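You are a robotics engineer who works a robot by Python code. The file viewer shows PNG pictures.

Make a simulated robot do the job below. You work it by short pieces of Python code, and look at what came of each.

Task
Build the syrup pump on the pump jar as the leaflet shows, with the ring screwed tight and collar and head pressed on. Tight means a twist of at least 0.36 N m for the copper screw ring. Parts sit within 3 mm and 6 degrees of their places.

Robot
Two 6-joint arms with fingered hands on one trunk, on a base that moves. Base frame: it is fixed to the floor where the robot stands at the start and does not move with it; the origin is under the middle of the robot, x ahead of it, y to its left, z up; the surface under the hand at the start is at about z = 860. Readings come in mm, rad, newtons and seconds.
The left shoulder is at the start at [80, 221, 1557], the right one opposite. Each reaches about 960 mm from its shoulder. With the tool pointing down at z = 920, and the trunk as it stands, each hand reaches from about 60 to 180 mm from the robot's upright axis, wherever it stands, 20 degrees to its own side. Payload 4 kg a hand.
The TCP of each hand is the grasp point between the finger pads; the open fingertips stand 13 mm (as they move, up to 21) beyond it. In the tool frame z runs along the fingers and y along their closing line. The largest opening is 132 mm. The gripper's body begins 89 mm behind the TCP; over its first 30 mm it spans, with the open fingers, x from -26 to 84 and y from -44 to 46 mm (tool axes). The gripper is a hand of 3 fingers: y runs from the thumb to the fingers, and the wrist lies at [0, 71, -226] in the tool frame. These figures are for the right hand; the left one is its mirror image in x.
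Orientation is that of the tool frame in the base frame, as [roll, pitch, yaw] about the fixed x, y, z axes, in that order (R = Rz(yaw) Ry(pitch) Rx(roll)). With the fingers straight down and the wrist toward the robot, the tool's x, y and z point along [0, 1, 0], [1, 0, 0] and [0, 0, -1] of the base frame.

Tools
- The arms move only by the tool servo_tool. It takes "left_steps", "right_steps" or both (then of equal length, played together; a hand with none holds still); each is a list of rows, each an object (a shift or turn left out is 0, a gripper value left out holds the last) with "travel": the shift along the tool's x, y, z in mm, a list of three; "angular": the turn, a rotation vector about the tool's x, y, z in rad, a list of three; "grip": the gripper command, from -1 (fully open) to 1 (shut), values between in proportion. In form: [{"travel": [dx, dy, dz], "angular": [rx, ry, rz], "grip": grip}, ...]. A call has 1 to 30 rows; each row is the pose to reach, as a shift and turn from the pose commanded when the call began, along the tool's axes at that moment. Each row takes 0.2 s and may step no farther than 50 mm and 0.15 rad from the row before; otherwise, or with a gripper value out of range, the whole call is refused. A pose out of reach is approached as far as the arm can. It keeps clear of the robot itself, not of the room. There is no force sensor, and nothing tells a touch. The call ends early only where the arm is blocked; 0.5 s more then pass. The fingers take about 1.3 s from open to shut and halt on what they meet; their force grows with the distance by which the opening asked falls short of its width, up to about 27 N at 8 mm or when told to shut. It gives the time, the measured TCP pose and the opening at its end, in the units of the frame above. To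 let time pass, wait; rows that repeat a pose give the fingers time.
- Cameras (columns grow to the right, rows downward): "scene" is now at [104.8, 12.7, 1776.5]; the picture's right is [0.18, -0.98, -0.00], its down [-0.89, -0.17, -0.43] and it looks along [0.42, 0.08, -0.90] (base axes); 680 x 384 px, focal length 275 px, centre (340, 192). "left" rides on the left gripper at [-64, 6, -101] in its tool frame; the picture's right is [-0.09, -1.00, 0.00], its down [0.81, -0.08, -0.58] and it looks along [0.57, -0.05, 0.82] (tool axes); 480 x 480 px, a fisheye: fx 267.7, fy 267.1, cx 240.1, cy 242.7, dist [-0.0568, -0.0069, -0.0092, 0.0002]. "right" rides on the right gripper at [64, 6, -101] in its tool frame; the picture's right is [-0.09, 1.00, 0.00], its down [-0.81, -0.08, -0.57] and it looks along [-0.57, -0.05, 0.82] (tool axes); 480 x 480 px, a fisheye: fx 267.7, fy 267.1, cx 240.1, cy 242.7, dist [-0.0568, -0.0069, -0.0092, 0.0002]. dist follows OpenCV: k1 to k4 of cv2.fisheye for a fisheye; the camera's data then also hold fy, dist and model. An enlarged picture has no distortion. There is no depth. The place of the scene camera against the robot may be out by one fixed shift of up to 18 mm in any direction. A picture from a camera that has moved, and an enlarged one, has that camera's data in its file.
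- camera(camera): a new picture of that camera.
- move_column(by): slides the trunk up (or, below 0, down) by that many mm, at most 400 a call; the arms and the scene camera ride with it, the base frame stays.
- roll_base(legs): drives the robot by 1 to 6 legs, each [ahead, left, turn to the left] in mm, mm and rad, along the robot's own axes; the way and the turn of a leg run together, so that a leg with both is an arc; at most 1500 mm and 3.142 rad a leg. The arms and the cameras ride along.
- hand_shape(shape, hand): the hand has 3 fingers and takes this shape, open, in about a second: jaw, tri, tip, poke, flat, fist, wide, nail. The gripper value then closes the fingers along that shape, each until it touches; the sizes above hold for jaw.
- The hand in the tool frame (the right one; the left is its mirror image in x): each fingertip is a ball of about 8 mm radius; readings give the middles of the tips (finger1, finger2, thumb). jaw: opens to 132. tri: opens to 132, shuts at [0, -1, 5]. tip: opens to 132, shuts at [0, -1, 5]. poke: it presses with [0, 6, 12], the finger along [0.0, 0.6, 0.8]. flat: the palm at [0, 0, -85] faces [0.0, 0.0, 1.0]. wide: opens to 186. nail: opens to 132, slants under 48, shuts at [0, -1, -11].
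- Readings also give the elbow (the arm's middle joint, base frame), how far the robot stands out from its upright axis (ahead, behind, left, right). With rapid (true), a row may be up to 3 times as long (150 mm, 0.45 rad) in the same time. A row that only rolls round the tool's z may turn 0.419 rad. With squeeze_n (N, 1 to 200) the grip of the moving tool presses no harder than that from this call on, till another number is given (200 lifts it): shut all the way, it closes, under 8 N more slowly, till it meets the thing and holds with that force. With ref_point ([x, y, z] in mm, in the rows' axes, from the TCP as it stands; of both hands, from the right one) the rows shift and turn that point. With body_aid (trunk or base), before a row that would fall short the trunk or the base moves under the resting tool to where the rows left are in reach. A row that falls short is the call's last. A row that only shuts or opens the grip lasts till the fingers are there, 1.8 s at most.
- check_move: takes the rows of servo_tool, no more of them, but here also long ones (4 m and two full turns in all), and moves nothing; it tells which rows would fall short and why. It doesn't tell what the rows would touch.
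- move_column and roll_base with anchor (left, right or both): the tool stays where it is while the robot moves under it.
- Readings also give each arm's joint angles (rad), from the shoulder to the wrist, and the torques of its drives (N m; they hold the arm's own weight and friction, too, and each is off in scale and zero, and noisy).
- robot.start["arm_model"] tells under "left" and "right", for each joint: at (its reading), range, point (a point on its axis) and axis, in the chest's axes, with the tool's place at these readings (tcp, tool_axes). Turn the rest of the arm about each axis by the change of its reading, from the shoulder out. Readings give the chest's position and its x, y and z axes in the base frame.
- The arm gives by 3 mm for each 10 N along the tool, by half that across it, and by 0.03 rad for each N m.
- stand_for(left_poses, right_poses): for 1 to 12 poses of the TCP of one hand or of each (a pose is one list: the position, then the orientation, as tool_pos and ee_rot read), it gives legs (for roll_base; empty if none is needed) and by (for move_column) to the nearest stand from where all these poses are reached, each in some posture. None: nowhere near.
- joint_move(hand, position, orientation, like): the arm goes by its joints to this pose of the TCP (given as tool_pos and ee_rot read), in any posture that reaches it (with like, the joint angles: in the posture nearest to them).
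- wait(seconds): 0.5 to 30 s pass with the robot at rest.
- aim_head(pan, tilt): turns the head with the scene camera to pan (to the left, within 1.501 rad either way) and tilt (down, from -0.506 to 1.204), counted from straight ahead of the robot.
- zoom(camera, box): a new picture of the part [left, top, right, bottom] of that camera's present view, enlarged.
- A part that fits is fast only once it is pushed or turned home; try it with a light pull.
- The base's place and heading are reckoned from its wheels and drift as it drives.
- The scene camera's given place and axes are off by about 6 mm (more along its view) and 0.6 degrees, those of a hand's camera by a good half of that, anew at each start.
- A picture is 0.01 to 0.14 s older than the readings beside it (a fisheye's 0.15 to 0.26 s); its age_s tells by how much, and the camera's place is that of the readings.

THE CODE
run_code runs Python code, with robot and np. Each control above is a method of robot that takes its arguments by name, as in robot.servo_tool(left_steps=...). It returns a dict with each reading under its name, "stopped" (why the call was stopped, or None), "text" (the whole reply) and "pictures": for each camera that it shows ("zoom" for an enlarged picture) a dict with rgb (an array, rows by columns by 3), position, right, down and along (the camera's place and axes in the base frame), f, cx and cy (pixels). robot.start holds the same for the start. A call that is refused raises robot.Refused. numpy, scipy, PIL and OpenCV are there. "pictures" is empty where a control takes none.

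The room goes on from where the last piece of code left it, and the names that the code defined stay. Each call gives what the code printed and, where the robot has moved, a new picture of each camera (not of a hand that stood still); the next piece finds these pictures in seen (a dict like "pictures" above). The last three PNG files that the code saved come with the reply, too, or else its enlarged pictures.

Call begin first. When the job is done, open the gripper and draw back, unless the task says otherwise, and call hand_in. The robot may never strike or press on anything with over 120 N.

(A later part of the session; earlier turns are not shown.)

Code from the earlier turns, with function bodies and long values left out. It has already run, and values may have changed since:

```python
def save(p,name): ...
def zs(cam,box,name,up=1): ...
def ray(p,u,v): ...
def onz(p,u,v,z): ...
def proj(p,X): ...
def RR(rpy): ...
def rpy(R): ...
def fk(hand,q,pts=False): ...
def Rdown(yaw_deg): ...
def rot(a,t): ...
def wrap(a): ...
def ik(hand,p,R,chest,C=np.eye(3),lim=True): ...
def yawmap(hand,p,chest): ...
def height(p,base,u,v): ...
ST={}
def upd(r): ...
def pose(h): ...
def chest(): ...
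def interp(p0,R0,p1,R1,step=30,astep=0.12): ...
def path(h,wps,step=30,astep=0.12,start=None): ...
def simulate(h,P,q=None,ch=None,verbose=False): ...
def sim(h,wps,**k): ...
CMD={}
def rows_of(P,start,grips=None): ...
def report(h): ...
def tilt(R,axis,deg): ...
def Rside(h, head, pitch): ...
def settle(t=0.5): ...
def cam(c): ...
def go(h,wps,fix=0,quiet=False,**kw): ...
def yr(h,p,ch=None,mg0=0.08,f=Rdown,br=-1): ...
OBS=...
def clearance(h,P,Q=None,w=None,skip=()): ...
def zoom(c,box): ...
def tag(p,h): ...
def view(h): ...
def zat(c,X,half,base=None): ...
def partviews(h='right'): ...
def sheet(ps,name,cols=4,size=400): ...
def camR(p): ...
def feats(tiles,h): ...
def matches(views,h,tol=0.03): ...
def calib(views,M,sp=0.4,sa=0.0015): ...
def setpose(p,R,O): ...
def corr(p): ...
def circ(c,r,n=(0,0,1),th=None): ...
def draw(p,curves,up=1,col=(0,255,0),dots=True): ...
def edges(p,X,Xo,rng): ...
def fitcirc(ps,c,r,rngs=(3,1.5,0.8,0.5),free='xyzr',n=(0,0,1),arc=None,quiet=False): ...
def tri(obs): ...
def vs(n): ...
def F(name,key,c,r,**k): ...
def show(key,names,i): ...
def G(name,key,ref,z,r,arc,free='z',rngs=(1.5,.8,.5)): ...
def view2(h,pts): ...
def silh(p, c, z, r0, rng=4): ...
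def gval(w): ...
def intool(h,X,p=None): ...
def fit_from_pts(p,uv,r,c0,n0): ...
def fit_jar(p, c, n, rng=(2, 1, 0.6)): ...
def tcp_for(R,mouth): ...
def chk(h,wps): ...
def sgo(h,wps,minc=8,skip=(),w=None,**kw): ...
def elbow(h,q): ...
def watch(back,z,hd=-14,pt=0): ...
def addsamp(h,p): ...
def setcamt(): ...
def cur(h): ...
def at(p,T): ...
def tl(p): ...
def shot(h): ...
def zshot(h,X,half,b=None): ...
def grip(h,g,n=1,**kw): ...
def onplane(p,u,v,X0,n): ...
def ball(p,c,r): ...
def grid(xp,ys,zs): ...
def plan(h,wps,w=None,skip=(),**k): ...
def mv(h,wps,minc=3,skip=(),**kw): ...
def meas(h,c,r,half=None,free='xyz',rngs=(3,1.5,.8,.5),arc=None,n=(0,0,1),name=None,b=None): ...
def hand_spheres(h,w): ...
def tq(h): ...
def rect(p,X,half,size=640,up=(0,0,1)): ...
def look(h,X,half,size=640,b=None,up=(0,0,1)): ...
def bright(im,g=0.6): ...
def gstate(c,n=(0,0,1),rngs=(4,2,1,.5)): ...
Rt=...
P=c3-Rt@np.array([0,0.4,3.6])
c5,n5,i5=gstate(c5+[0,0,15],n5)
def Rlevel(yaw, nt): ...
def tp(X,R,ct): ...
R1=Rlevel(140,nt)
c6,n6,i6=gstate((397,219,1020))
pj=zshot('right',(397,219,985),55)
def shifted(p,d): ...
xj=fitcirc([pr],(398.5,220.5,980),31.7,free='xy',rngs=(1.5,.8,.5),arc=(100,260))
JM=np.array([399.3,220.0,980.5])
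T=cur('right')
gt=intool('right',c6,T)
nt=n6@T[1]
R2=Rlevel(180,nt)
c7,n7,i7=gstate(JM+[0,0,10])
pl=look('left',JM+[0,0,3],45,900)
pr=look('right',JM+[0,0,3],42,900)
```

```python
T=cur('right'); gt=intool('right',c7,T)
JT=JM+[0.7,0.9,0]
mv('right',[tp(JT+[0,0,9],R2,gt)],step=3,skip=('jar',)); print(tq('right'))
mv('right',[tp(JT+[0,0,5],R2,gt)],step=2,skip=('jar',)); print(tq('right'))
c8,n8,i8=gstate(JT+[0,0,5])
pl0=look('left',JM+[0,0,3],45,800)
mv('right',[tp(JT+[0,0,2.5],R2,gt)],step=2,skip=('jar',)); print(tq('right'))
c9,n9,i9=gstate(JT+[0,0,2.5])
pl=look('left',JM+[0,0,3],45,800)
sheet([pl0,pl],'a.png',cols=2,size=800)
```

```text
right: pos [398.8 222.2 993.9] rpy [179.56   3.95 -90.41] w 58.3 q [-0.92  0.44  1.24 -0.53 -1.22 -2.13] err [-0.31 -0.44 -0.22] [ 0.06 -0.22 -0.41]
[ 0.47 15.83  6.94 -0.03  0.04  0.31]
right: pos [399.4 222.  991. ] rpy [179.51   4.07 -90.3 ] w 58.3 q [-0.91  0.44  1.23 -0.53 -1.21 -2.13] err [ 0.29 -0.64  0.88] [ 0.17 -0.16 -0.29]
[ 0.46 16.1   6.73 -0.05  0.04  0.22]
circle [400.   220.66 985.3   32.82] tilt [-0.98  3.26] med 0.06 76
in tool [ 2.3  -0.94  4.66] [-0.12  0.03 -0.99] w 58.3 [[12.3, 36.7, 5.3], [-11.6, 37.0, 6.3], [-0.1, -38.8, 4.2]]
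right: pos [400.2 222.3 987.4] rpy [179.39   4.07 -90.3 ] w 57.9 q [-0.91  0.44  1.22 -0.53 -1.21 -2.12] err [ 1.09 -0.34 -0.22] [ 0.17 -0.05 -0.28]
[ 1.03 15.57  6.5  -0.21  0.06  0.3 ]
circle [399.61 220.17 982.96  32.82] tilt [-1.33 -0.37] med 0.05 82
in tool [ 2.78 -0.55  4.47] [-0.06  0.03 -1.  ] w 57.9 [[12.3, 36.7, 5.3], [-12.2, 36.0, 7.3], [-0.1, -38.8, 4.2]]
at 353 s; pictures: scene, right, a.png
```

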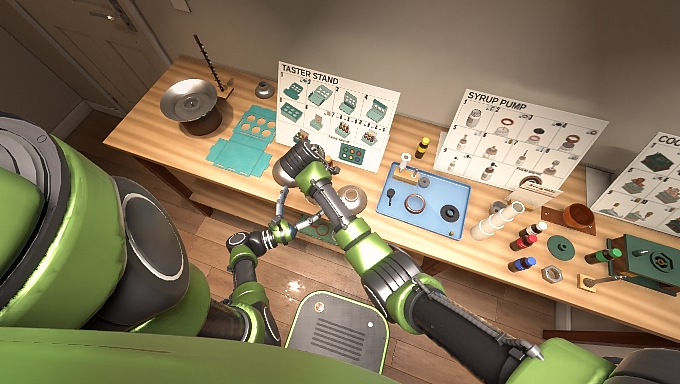

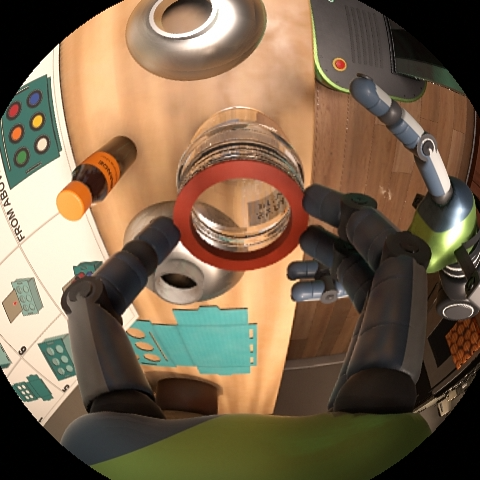

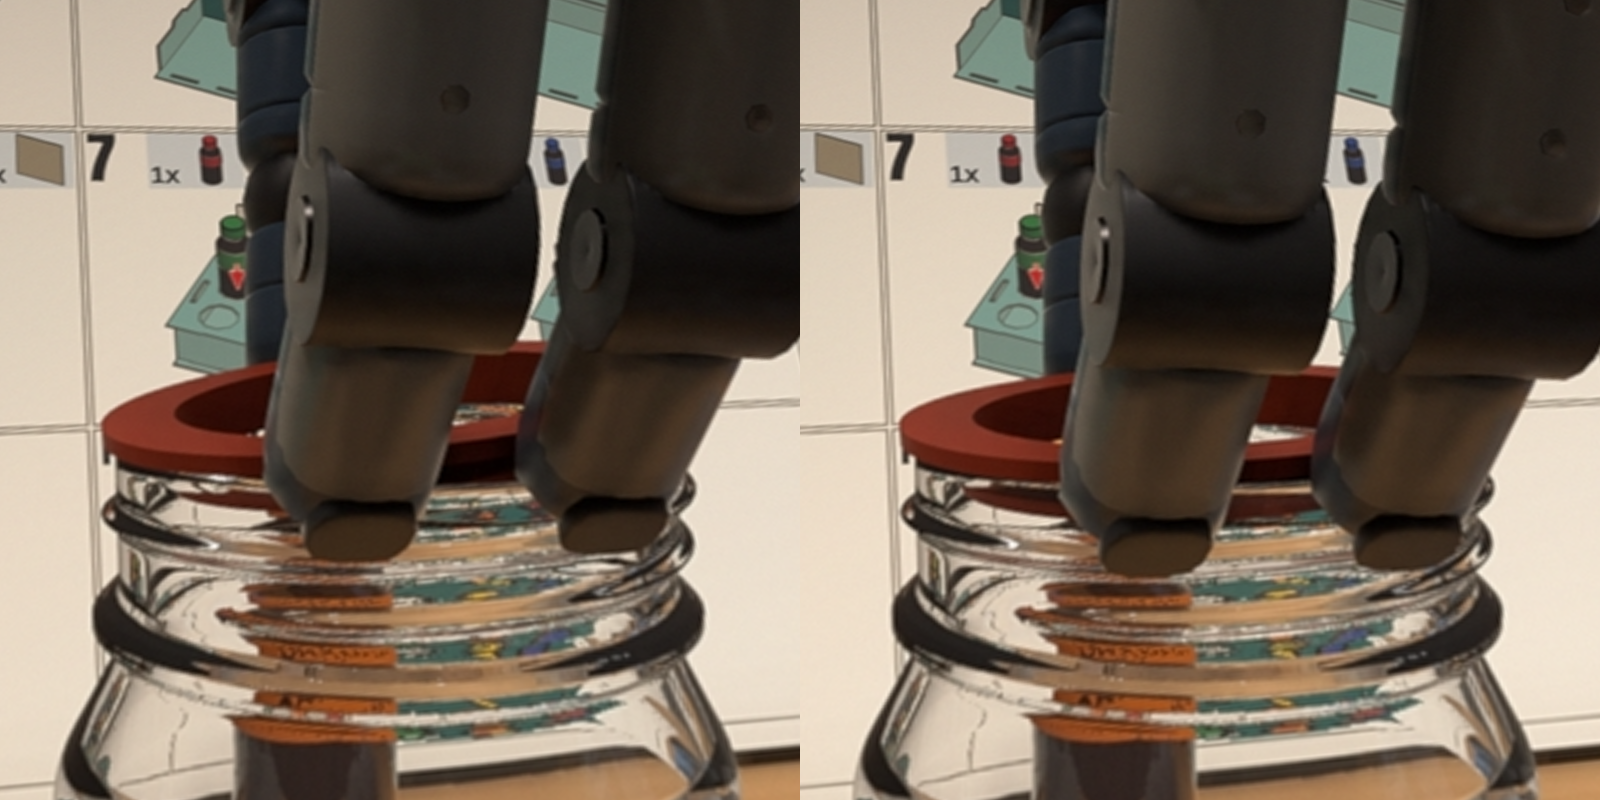

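```python
grip('right',gval(66)); grip('right',gval(80),squeeze_n=200); settle()
mv('right',[((399,220,1015),Rdown(180))],step=6,skip=('jar',))
c9,n9,i9=gstate(JT+[0,0,2]); GS=c9.copy()
pl=look('left',JM+[0,0,-3],45,800)
xl_=fitcirc([pl],c9-[0,0,1.5],32.82,free='xyz',rngs=(1.5,.8,.5),arc=(80,280))
sheet([i9,draw(pl,[circ(xl_[:3],32.82)])],'a.png',cols=2,size=800)
```

```text
right: pos [ 399.   219.9 1015.6] rpy [-179.74   -0.17  -90.36] w 79.5 q [-0.93  0.47  1.25 -0.57 -1.31 -2.17] err [ 0.  -0.1  0.6] [-0.17 -0.26 -0.36]
circle [399.96 220.3  982.33  32.82] tilt [-1.03 -2.63] med 0.07 91
in tool [-0.3  -0.96 32.67] [ 0.05  0.02 -1.  ] w 79.5 [[12.7, 48.3, 4.6], [-12.0, 48.4, 4.8], [0.0, -48.7, 4.5]]
circle [402.87 219.9  981.43  32.82] tilt [0. 0.] med 0.02 60
at 357 s; pictures: scene, right, a.png
```

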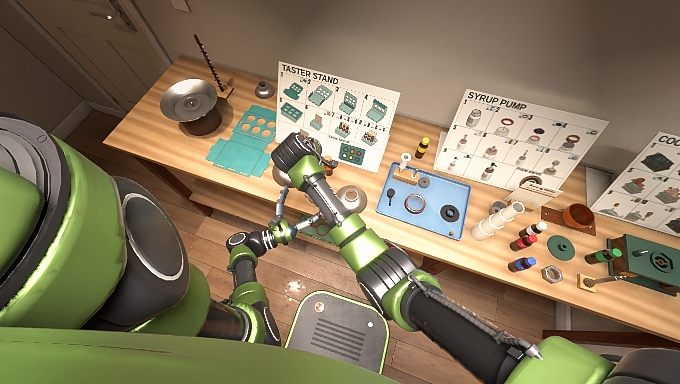

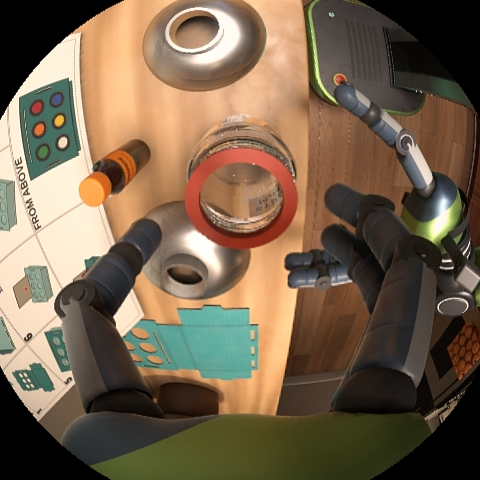

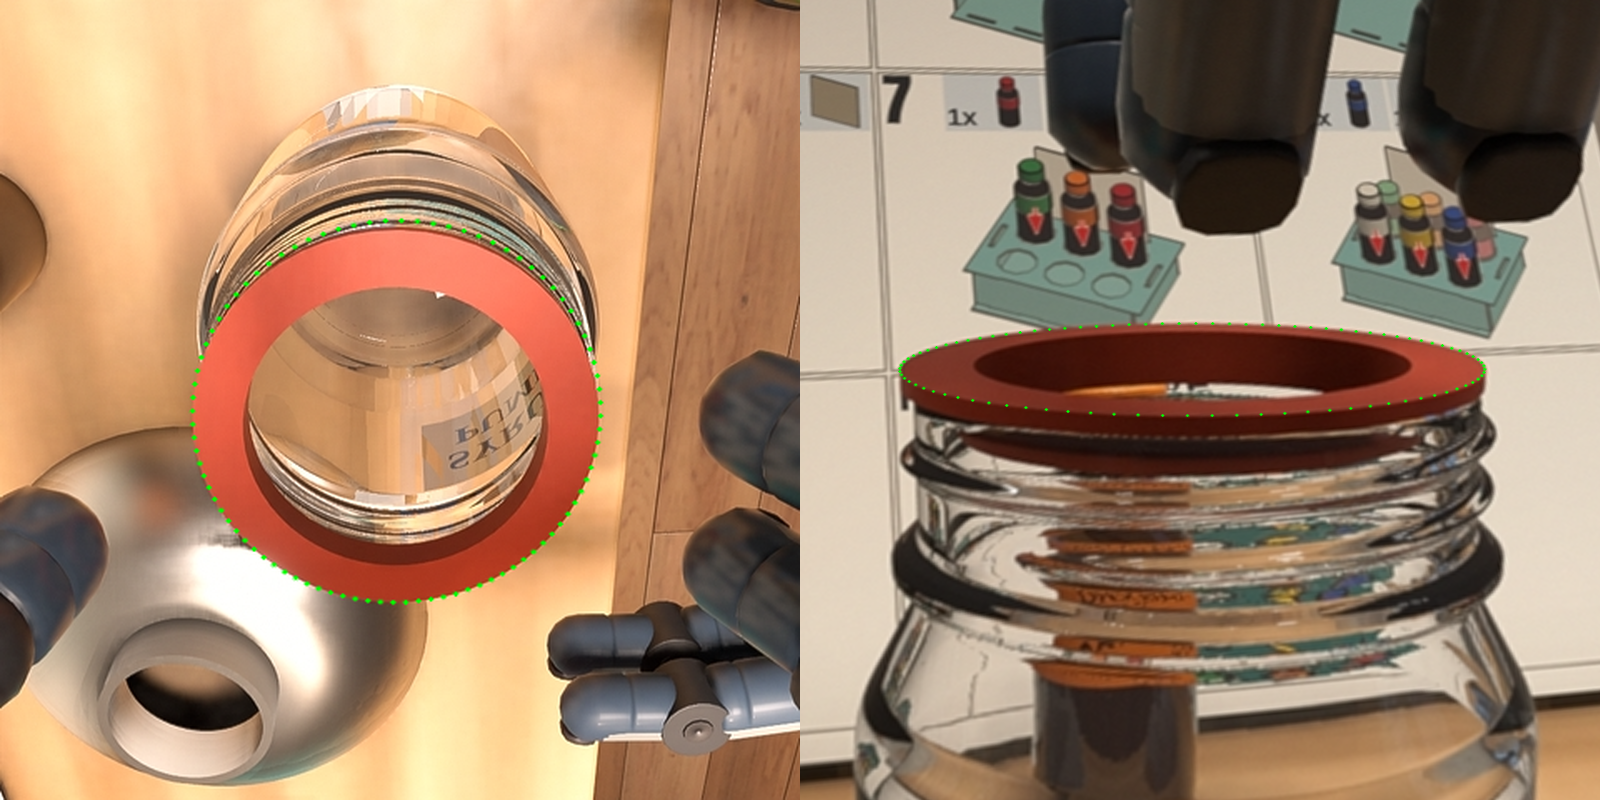

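```python
xg,p=meas('right',GS,24.72,rngs=(1.5,.8,.5)); GS=xg[:3].copy()
del OBS['lid'],OBS['lidboss']
OBS['jar']=(400,220,40,984)
grip('right',gval(46))
Rd=Rdown(120)
mv('right',[((400,120,1030),Rdown(178)),((420,-60,1000),Rdown(155)),((475,-240,950),Rd),((475.3,-250.3,915),Rd)],minc=10)
x,p=meas('right',(475.9,-249.6,885.5),16.12); x2,p2=meas('right',x[:3]-[0,0,14.3],33.66,rngs=(1.5,.8,.5))
sheet([draw(p2,[circ(x[:3],16.12),circ(x2[:3],33.66)])],'a.png',cols=1,size=700)
```

```text
circle [400.26 221.23 982.44  24.72] tilt [0. 0.] med 0.03 114
right: pos [ 475.4 -251.6  915.9] rpy [ 179.79    0.06 -150.11] w 45.6 q [-0.07  0.16  1.41 -0.64 -1.29 -1.93] err [ 0.1 -1.3  0.9] [ 0.21  0.05 -0.11]
circle [ 476.35 -248.84  884.53   16.12] tilt [0. 0.] med 0.01 119
circle [ 476.08 -249.08  870.68   33.66] tilt [0. 0.] med 0.06 74
at 364 s; pictures: scene, right, a.png
```

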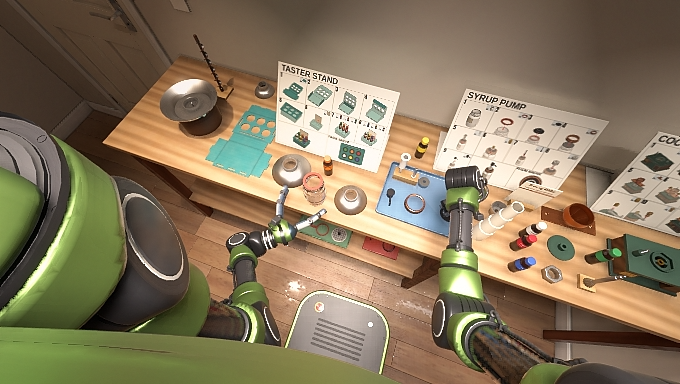

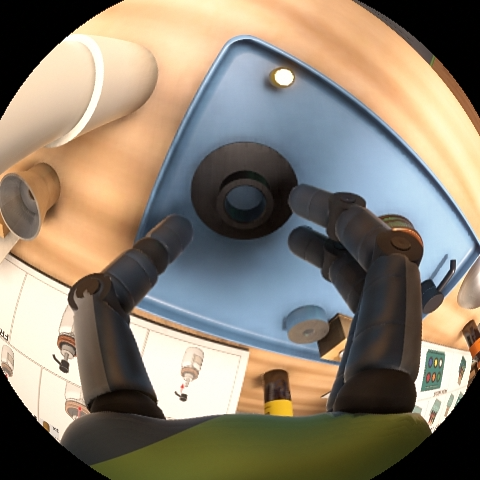

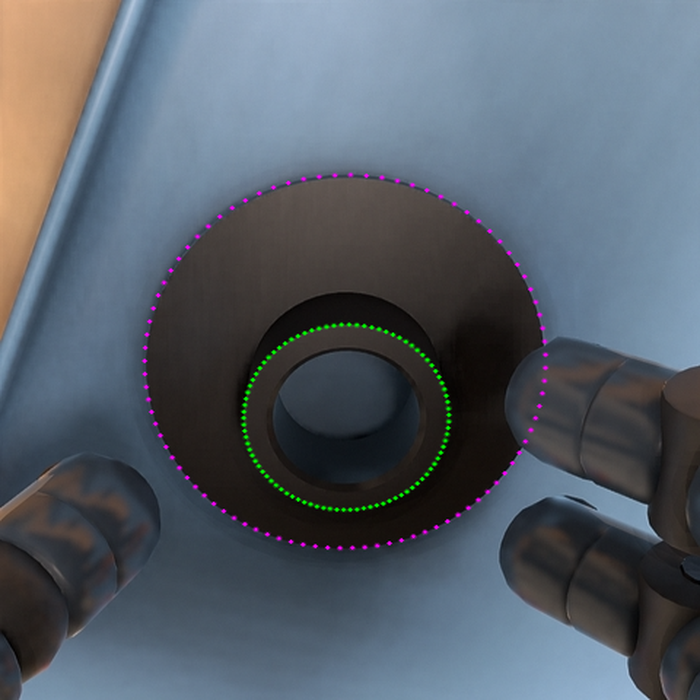

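```python
def pstate(c,r,n=(0,0,1),rngs=(3,1.5,.8,.5),half=None,extra=(),arc=None,free='xyzab'):
    x,p=meas('right',c,r,free=free,n=n,rngs=rngs,half=half,arc=arc); T=cur('right'); nn=np.array([x[4],x[5],1]); nn/=np.linalg.norm(nn)
    print('in tool',intool('right',x[:3],T),nn@T[1],'w',ST['right_gripper_width'],ST['right_fingertips'])
    return x[:3],nn,draw(p,[circ(x[:3],x[3],nn)]+[circ(x[:3]+dz*nn,rr,nn) for dz,rr in extra])
c=x[:3].copy(); P=c-Rd@np.array([0.8,0.3,1.3])
mv('right',[(P+[0,0,10],Rd)],step=6); print(tq('right'))
mv('right',[(P,Rd)],step=3); print(tq('right'))
c1,n1,i1=pstate(c,16.12,half=45,extra=[(-14.2,33.66)])
grip('right',gval(34),squeeze_n=8); grip('right',1); settle()
c2,n2,i2=pstate(c1,16.12,half=45,extra=[(-14.2,33.66)])
mv('right',[(P+[0,0,12],Rd)],step=4)
c3,n3,i3=pstate(c2+[0,0,12],16.12,half=45,extra=[(-14.2,33.66)])
sheet([i1,i2,i3],'a.png',cols=3,size=640)
```

```text
right: pos [ 476.9 -247.9  894.6] rpy [ 179.79    0.06 -150.11] w 45.6 q [-0.07  0.17  1.34 -0.66 -1.24 -1.89] err [-0.29  0.8  -1.23] [ 0.21  0.05 -0.11]
[ 0.46 11.08  6.42 -0.18 -0.16  0.25]
right: pos [ 475.7 -249.7  886.1] rpy [ 179.79    0.06 -150.11] w 45.6 q [-0.07  0.18  1.31 -0.66 -1.22 -1.87] err [-1.49 -1.    0.27] [ 0.21  0.05 -0.11]
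[ 0.97 10.82  6.19 -0.22 -0.17  0.22]
circle [ 476.47 -248.9   884.89   16.12] tilt [-0.17  0.15] med 0.02 114
in tool [0.72 0.19 0.94] [ 0.  0. -1.] w 45.6 [[11.8, 30.6, 4.7], [-11.7, 30.5, 4.6], [-0.6, -31.9, 3.9]]
circle [ 476.47 -248.64  885.36   16.12] tilt [-0.77  0.93] med 0.02 95
in tool [0.6  0.41 0.48] [ 0.    0.02 -1.  ] w 24.3 [[11.8, 19.4, 5.2], [-12.0, 19.0, 4.7], [0.4, -21.2, 3.6]]
right: pos [ 476.5 -248.5  897.8] rpy [ 179.79    0.06 -150.11] w 24.3 q [-0.07  0.17  1.35 -0.65 -1.24 -1.89] err [-0.69  0.2  -0.03] [ 0.21  0.05 -0.11]
circle [ 476.48 -248.63  897.28   16.12] tilt [-0.93  0.9 ] med 0.03 89
in tool [0.58 0.42 0.55] [ 0.01  0.02 -1.  ] w 24.3 [[11.8, 19.4, 5.2], [-12.0, 19.0, 4.7], [0.4, -21.2, 3.6]]
at 372 s; pictures: scene, right, a.png
```

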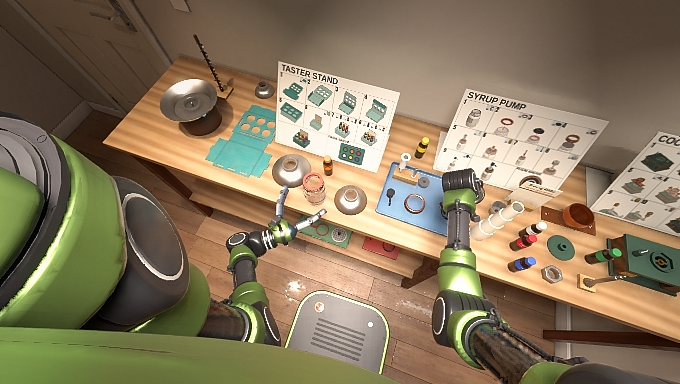

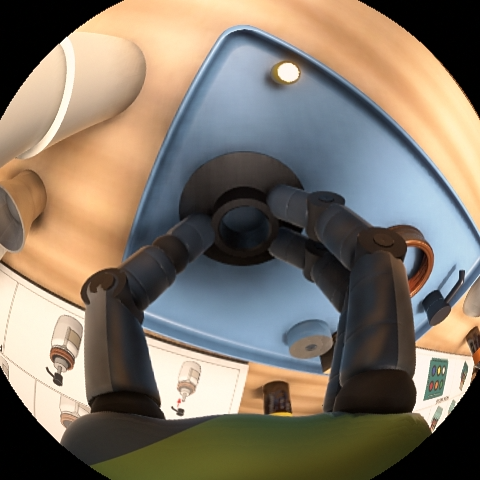

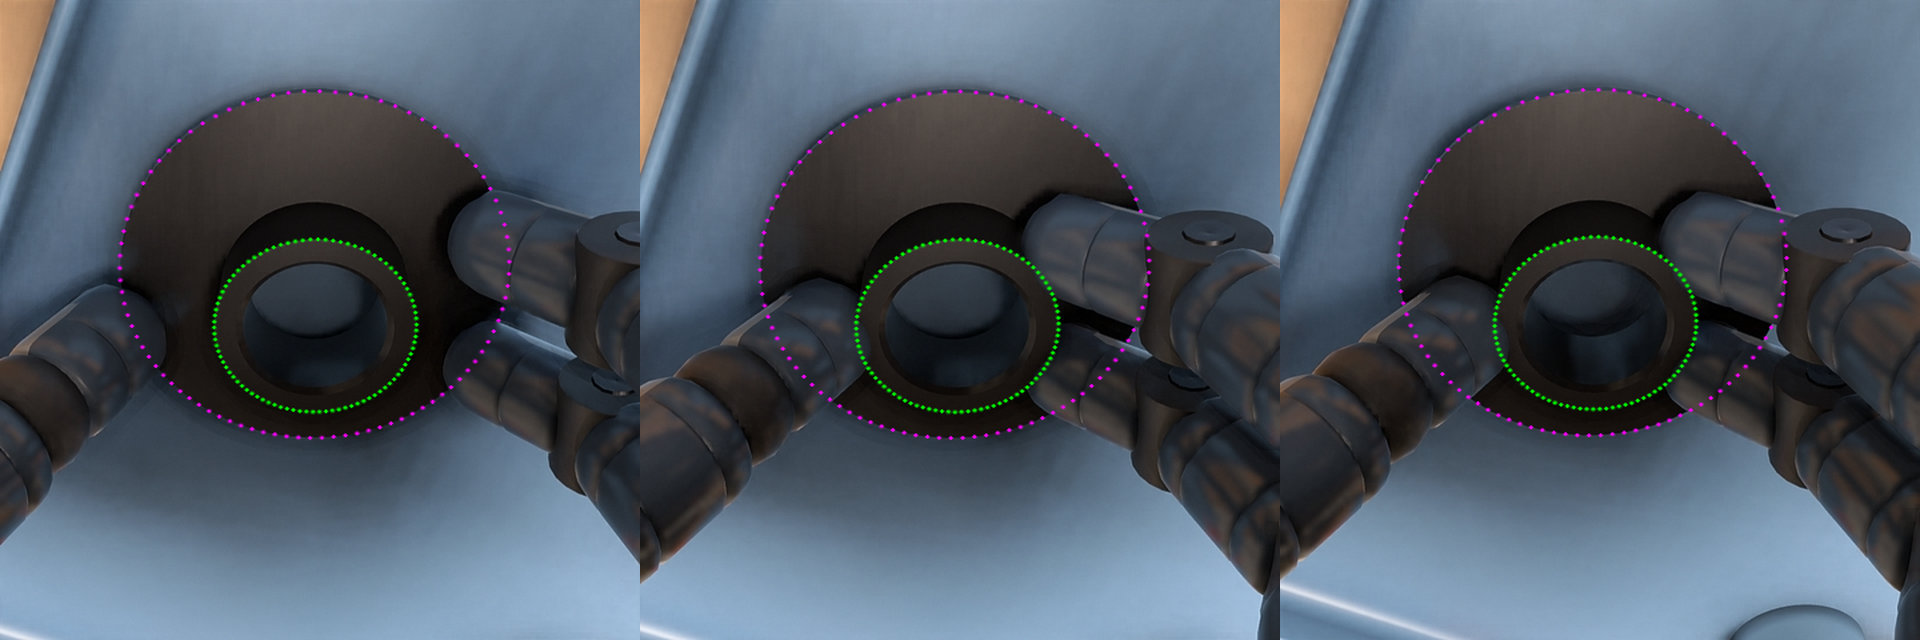

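```python
T=cur('right'); ct=intool('right',c3,T); nt=np.array([0,0.008,-1.]); R2=Rlevel(180,nt)
mv('right',[tp((476,-245,950),Rd,ct),tp((420,-60,990),Rdown(155),ct),tp((400,100,1045),R2,ct),tp(GS+[0,0,62],R2,ct)],step=18,astep=0.07,minc=10)
c4,n4,i4=pstate(GS+[0,0,62],16.12,half=45,extra=[(-14.2,33.66)])
xg,pg_=meas('right',GS,24.72,rngs=(1.5,.8,.5),arc=(-75,75),free='xy',half=45)
pl=look('left',GS+[0,0,22],50,800)
sheet([draw(pg_,[circ(xg[:3],24.72),circ(xg[:3],32.82)]),draw(pl,[circ(GS-[0,1.3,1],32.82),circ(c4-[0,1.3,15.2],33.66),circ(c4-[0,1.3,22.2],23)])],'a.png',cols=2,size=800)
```

```text
right: pos [ 401.   222.1 1043.6] rpy [179.79   0.   -89.95] w 24.7 q [-0.93  0.48  1.32 -0.55 -1.37 -2.22] err [ 0.32  0.29 -1.39] [ 0.   -0.25  0.05]
circle [ 400.24  222.49 1040.51   16.12] tilt [5.09 6.3 ] med 0.06 69
in tool [-0.68  0.41  4.48] [-0.11 -0.08 -0.99] w 24.7 [[11.8, 19.4, 5.2], [-11.2, 19.2, 5.2], [0.4, -21.2, 3.6]]
circle [400.43 221.88 982.44  24.72] tilt [0. 0.] med 0.02 35
at 380 s; pictures: scene, right, a.png
```

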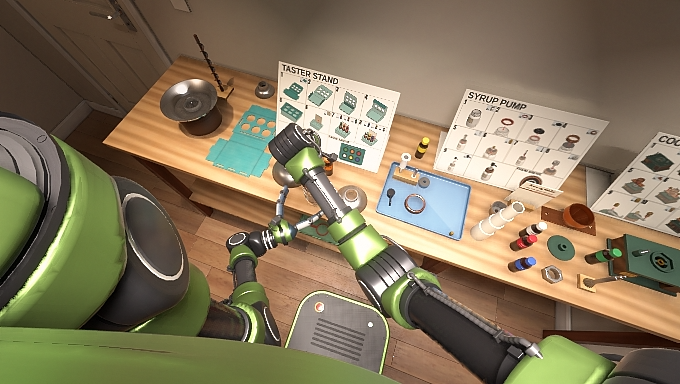

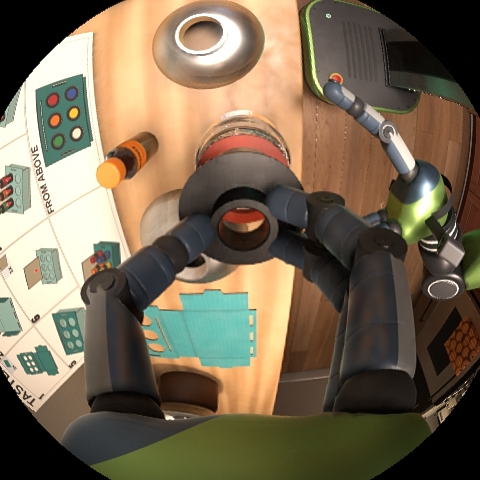

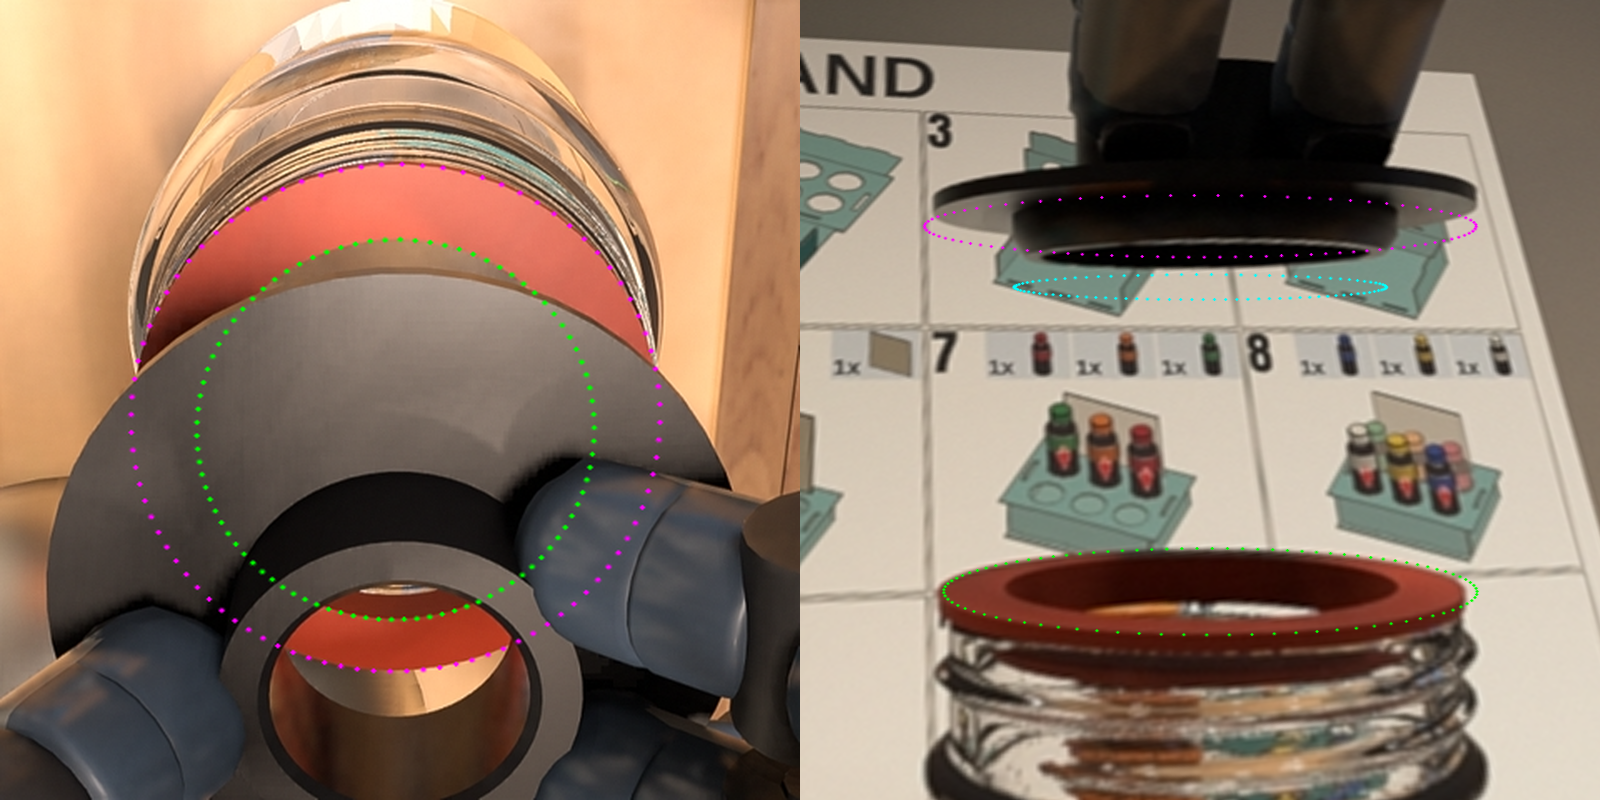

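```python
TG=np.array([400.4,221.7,982.44])
mv('right',[tp(TG+[0,0,35],R2,ct),tp(TG+[0,0,24],R2,ct)],step=8,skip=('jar',)); print(tq('right'))
c4,n4,i4=pstate(TG+[0,0,24],16.12,half=45,extra=[(-14.2,33.66)],free='xyz',rngs=(1,.5))
pl=look('left',TG+[0,0,3],42,900)
sheet([i4,draw(pl,[circ((402.9,219.9,981.4),32.82),circ(np.array((402.9,219.9,981.4))+[0,0,24-14.2],33.66)])],'a.png',cols=2,size=900)
```

```text
right: pos [ 402.4  221.1 1005.9] rpy [179.85  -0.   -89.95] w 24.6 q [-0.93  0.48  1.22 -0.56 -1.28 -2.17] err [ 1.58 -1.18 -1.09] [ 0.   -0.31  0.05]
[ 0.72 16.35  6.96 -0.16 -0.04  0.3 ]
circle [ 401.14  221.65 1006.73   16.12] tilt [0. 0.] med 0.03 73
in tool [ 0.64 -0.32  0.26] [ 0.    0.01 -1.  ] w 24.6 [[11.8, 19.4, 5.2], [-11.2, 19.2, 5.2], [0.4, -21.2, 3.6]]
at 382 s; pictures: scene, right, a.png
```

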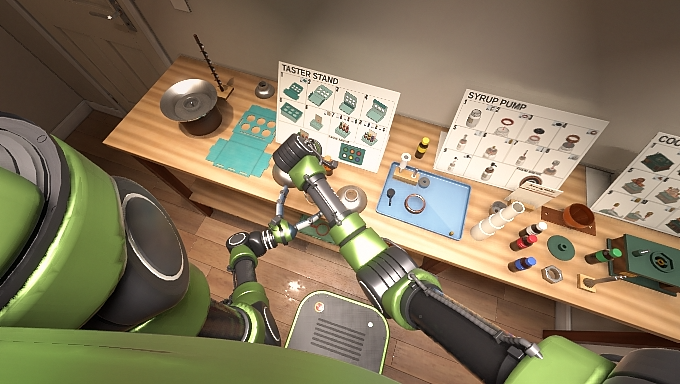

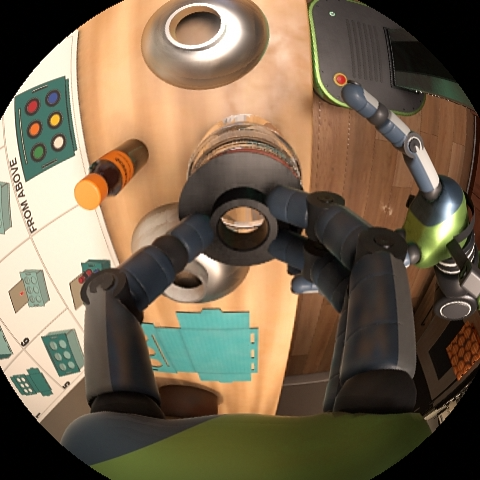

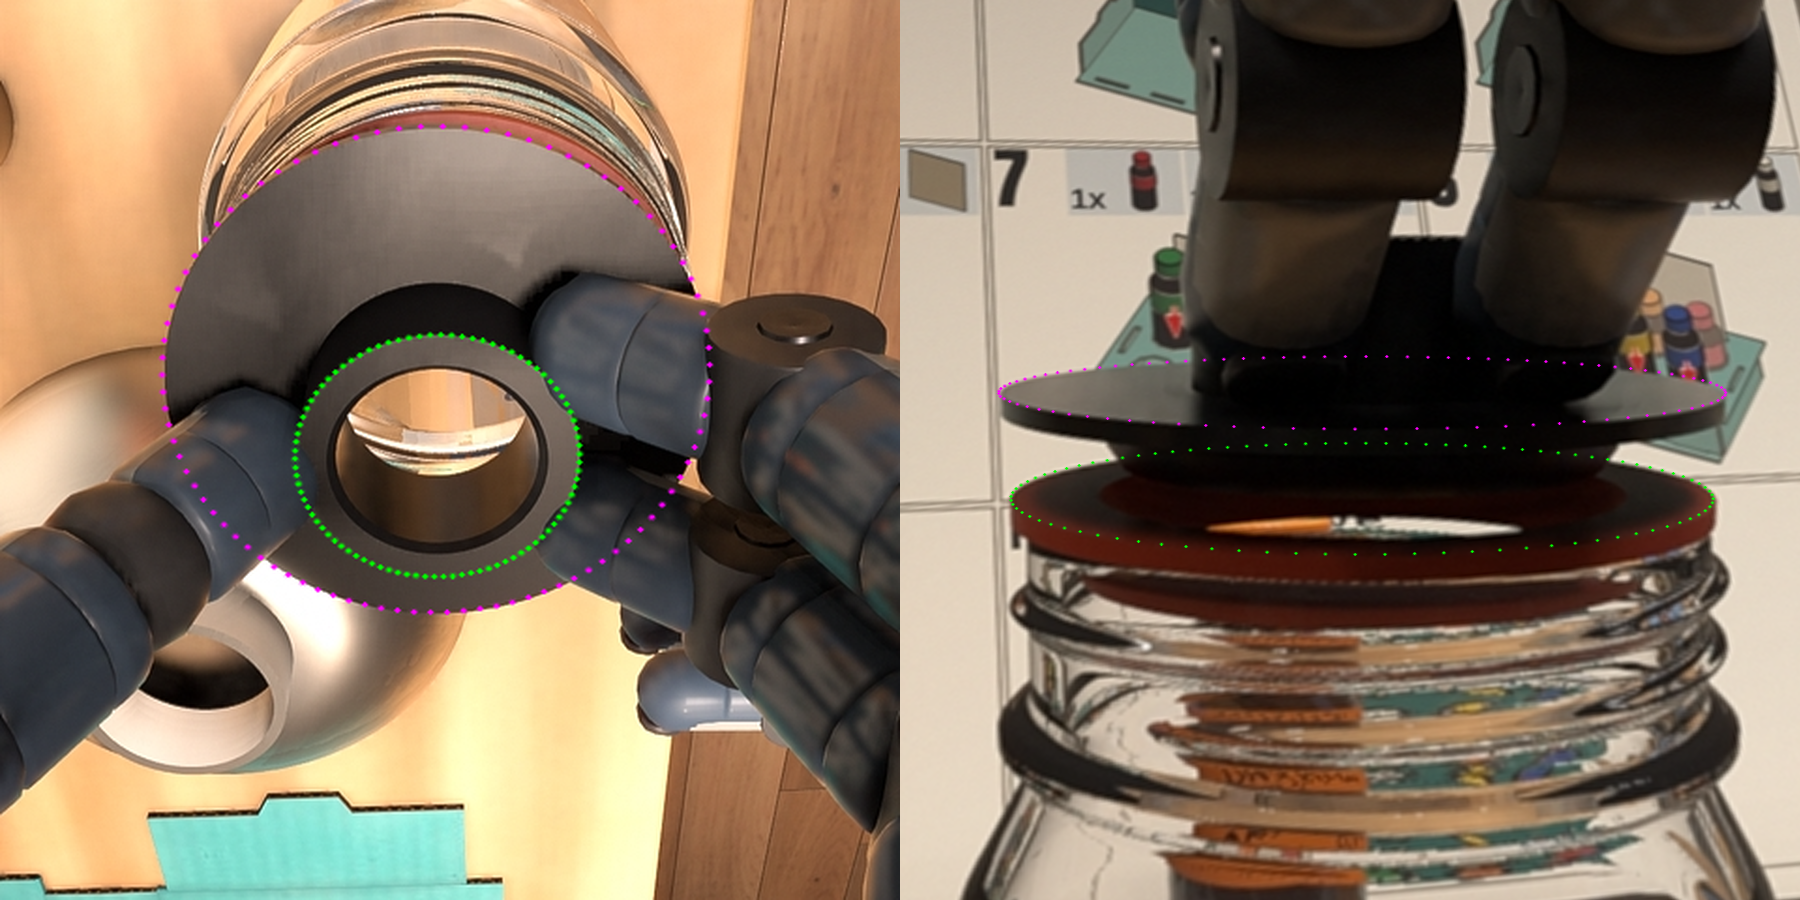

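```python
T=cur('right'); ct=intool('right',c4,T)
for dz in (22,19,17,15.8):
    mv('right',[tp(TG+[0,0,dz],R2,ct)],step=2,skip=('jar',)); print(tq('right'))
pl0=look('left',TG+[0,0,3],42,800)
grip('right',gval(32)); grip('right',gval(48),squeeze_n=200); settle()
mv('right',[((400,221,1035),Rdown(180))],step=6,skip=('jar',))
c5,n5,i5=pstate(TG+[0,0,16.2],16.12,half=45,extra=[(-14.2,33.66)],rngs=(2,1,.5)); LIDT=c5.copy()
pl=look('left',TG+[0,0,3],42,800)
sheet([pl0,i5,pl],'a.png',cols=3,size=660)
```

```text
right: pos [ 401.3  222.6 1003. ] rpy [179.79   0.   -89.95] w 24.6 q [-0.93  0.48  1.21 -0.57 -1.27 -2.16] err [ 1.22  0.26 -1.7 ] [ 0.   -0.25  0.05]
[ 0.51 17.27  7.53 -0.14 -0.02  0.26]
right: pos [ 402.6  221.6 1000.2] rpy [179.79   0.   -89.95] w 24.6 q [-0.93  0.48  1.2  -0.57 -1.27 -2.15] err [ 2.52 -0.74 -1.5 ] [ 0.   -0.25  0.05]
[ 0.85 17.25  6.68 -0.11  0.05  0.29]
right: pos [401.6 220.7 999.6] rpy [179.79   0.   -89.95] w 24.6 q [-0.93  0.48  1.2  -0.57 -1.26 -2.15] err [ 1.52 -1.64 -0.1 ] [ 0.   -0.25  0.05]
[ 0.39 17.27  6.74 -0.13  0.    0.3 ]
right: pos [401.7 221.5 998.2] rpy [179.85  -0.   -89.95] w 24.6 q [-0.93  0.48  1.19 -0.57 -1.26 -2.15] err [ 1.62 -0.84 -0.3 ] [ 0.   -0.31  0.05]
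[ 0.46 16.75  6.24 -0.01  0.    0.29]
right: pos [ 399.6  220.3 1034.6] rpy [179.79   0.   -89.95] w 48.2 q [-0.93  0.48  1.3  -0.56 -1.35 -2.21] err [-0.4 -0.7 -0.4] [-0.    0.21  0.05]
circle [400.74 222.58 999.01  16.12] tilt [-0.16 -0.29] med 0.02 95
in tool [-1.58 -0.74 35.99] [ 0.01  0.   -1.  ] w 48.2 [[11.6, 31.9, 4.6], [-12.9, 32.0, 4.9], [0.0, -33.2, 4.6]]
at 392 s; pictures: scene, right, a.png
```

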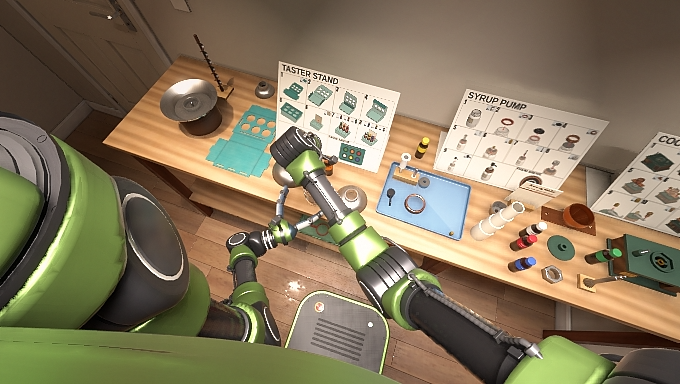

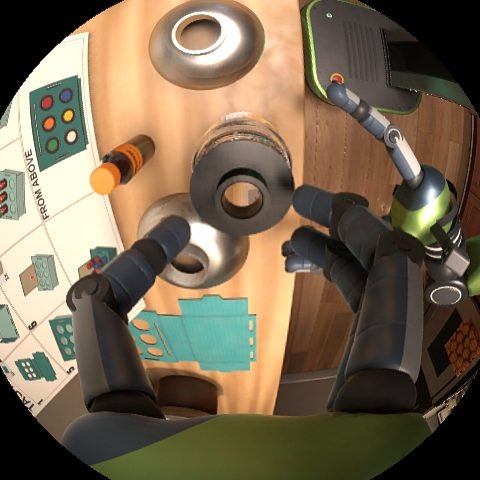

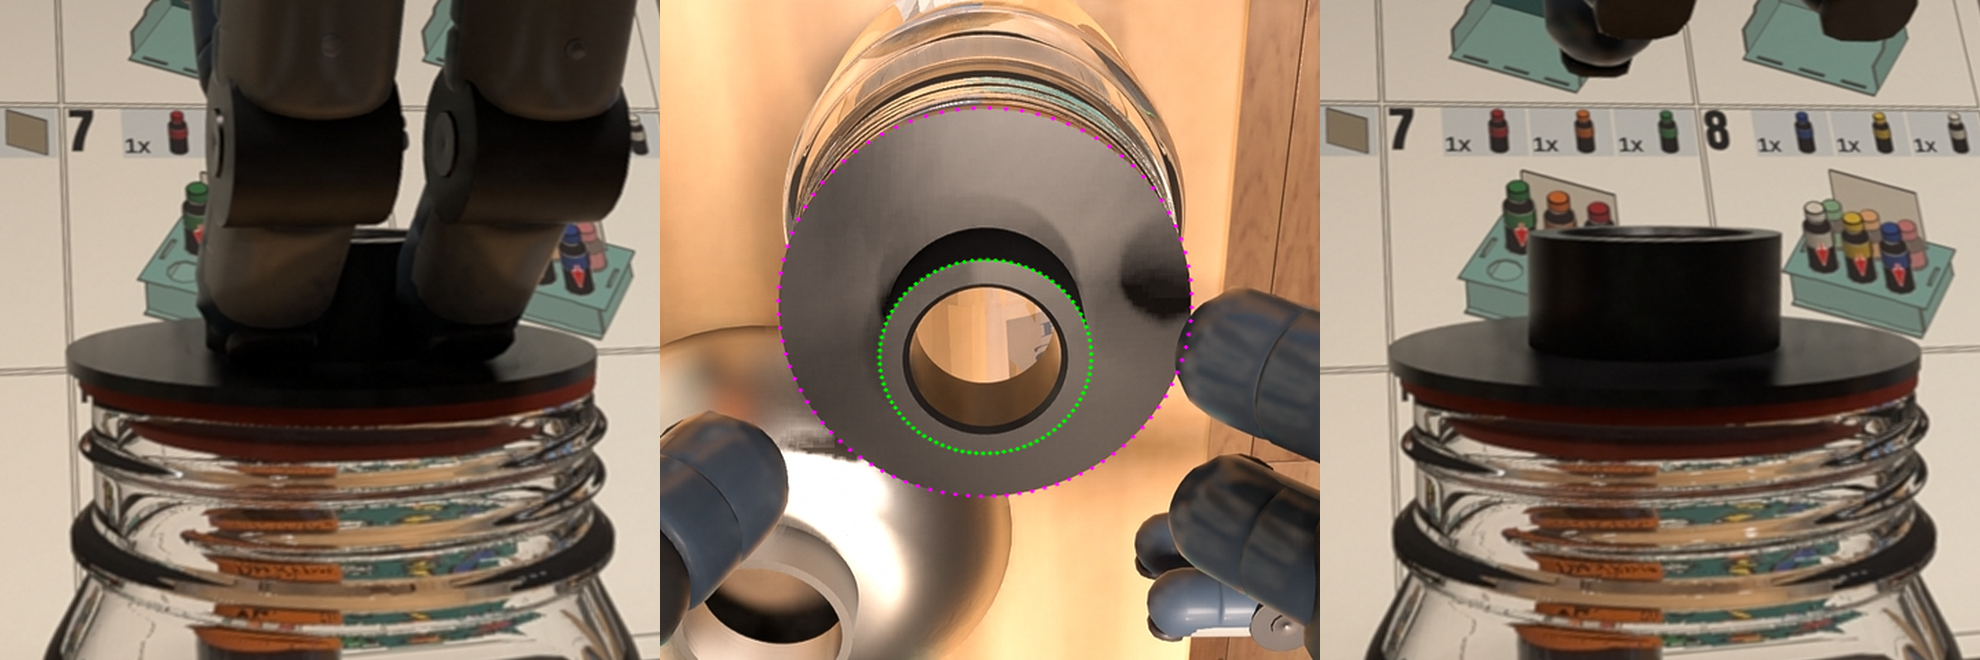

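```python
OBS['jar']=(400.5,220.5,40,986); OBS['boss']=(400.5,221.5,17,999)
grip('right',gval(86))
Rd=Rdown(155)
mv('right',[((400,120,1045),Rdown(178)),((440,-60,990),Rdown(160)),((474.3,-125.6,950),Rd),((474.3,-125.6,910),Rd)],minc=8)
CMD['left']=pose('left')
RL=Rside('left',-14,0); JL=np.array([401.7,219.4])
PLh=np.r_[JL,922]-4.5*RL[:,2]
grip('left',gval(110),squeeze_n=200)
mv('left',[(PLh-55*RL[:,2],RL),(PLh-20*RL[:,2],RL),(PLh,RL)],skip=('jar','boss'),step=10,minc=8)
b=shot('left'); pl=look('left',np.r_[JL,975],55,800,b)
xg=fitcirc([pl],(402,220.3,983.4),33.66,free='xyz',rngs=(2,1,.5),arc=(60,300))
sheet([draw(b,[circ(np.r_[JL,922],39),circ(np.r_[JL,862],36)],up=2),draw(pl,[circ(xg[:3],33.66),circ(np.r_[JL,960],34.5)])],'a.png',cols=2,size=800)
```

```text
right: pos [ 473.7 -126.1  907.8] rpy [ 179.97   -0.06 -114.71] w 86.1 q [-0.29  0.12  1.44 -0.51 -1.06 -2.28] err [-0.6 -0.5 -2.2] [-0.04  0.05  0.29]
left: pos [398.  220.  921.5] rpy [114.36  89.84 100.38] w 110.1 q [ 0.56 -0.14  1.03  1.61 -1.51 -0.68] err [ 0.67 -0.49 -0.5 ] [0.16 0.03 0.02]
circle [401.17 219.59 983.73  33.66] tilt [0. 0.] med 0.04 15
at 402 s; pictures: scene, right, left, a.png
```

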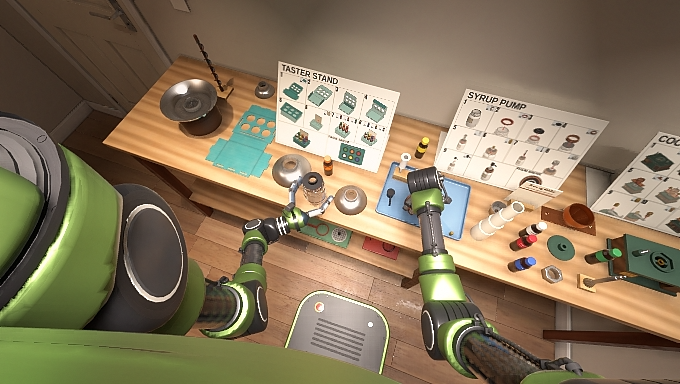

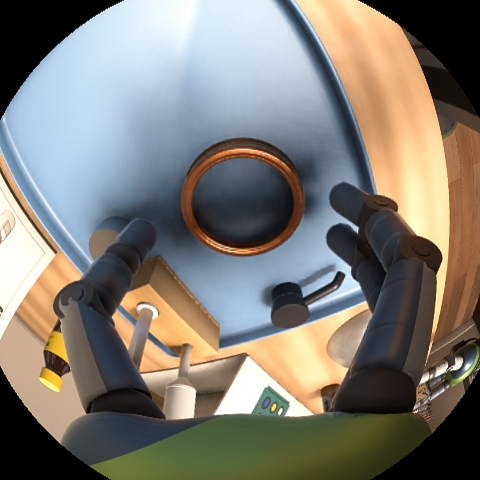

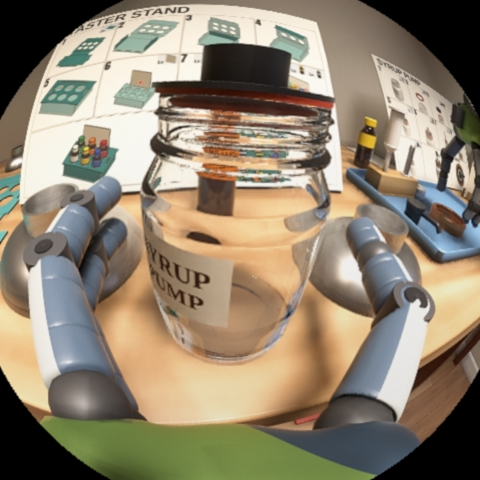

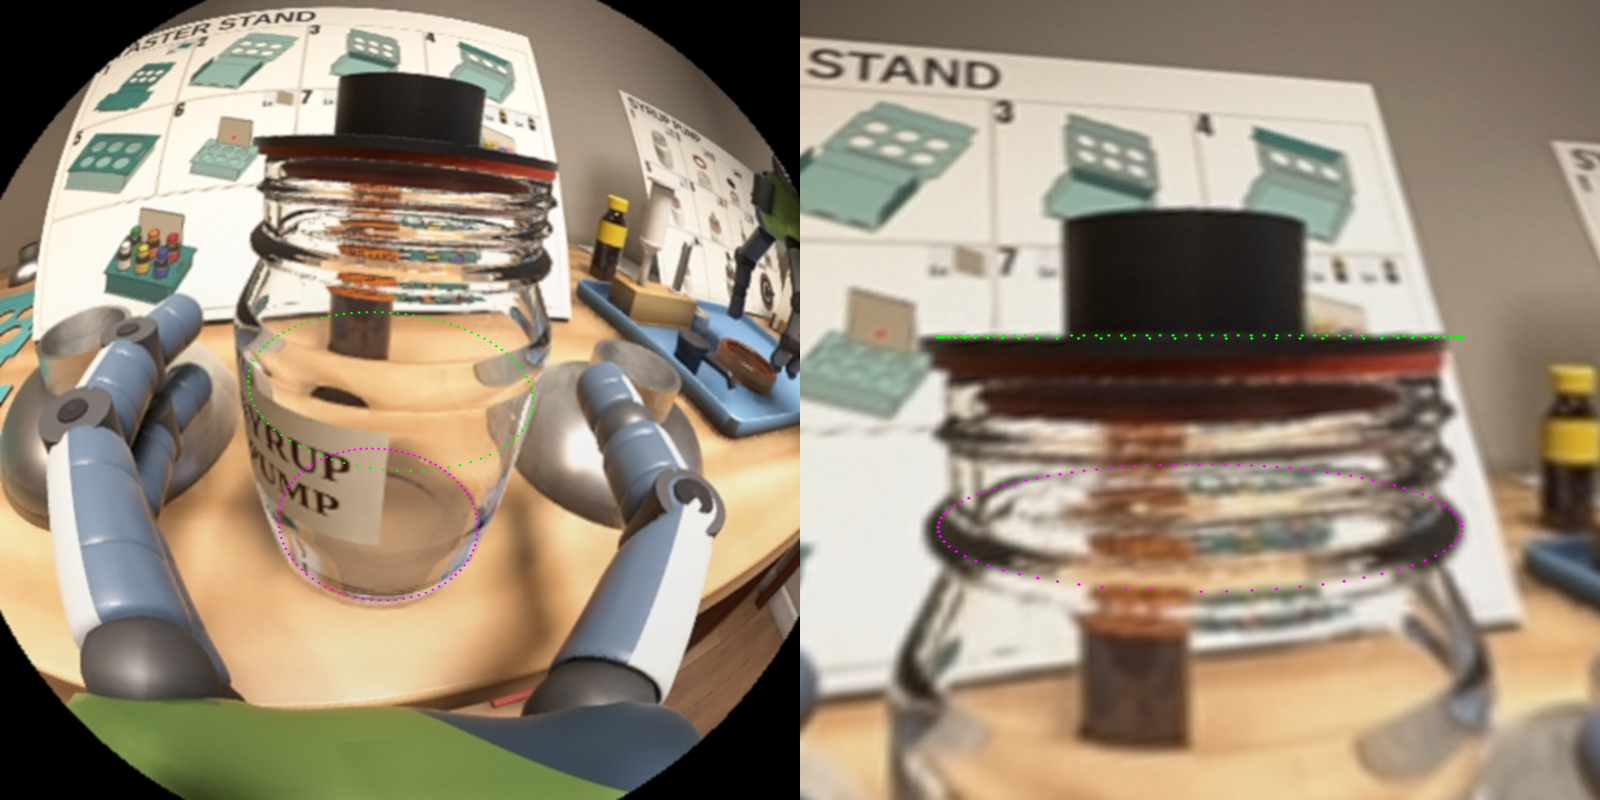

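```python
PLh=PLh+0.9*RL[:,1]
mv('left',[(PLh,RL)],skip=('jar','boss'),step=10,minc=8); print(tq('left'))
grip('left',gval(84)); grip('left',1,squeeze_n=12); settle(); print(ST['left_gripper_width'],ST['left_fingertips'],tq('left'))
pl1=look('left',np.r_[JL,975],45,700)
grip('left',1,n=3,squeeze_n=200); settle(1); print(ST['left_gripper_width'],ST['left_fingertips'],tq('left')); report('left')
pl2=look('left',np.r_[JL,975],45,700)
cr,nr,ir=pstate((474.3,-125.6,880.2),28.97,half=50,free='xyz',arc=(-100,100),extra=[(-16.4,36.57),(0,34.9)])
sheet([pl1,pl2,ir],'a.png',cols=3,size=660)
```

```text
left: pos [398.1 220.4 921.7] rpy [114.36  89.84 100.38] w 110.1 q [ 0.56 -0.13  1.02  1.61 -1.52 -0.69] err [ 0.55 -0.96 -0.3 ] [0.16 0.03 0.02]
[-0.05  2.88  5.73  0.9  -0.5  -0.2 ]
71.3 [[-11.8, 44.6, 5.7], [12.2, 44.8, 5.2], [0.1, -44.4, 3.7]] [ 0.14  2.84  5.64  0.87 -0.53 -0.17]
69.9 [[-11.8, 44.6, 5.7], [12.2, 44.8, 5.2], [-0.4, -43.3, 2.8]] [ 0.27  2.64  5.86  0.91 -0.45 -0.23]
left: pos [398.4 220.1 921.7] rpy [114.36  89.84 100.38] w 69.9 q [ 0.56 -0.13  1.02  1.61 -1.52 -0.69] err [ 0.85 -1.26 -0.3 ] [0.16 0.03 0.02]
circle [ 474.87 -126.19  878.72   28.97] tilt [0. 0.] med 0.09 34
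in tool [ 0.29 -0.77 31.28] [ 0.  0. -1.] w 86.1 [[12.0, 50.9, 4.9], [-12.0, 50.9, 4.9], [-0.3, -52.2, 3.6]]
at 408 s; pictures: scene, left, a.png
```

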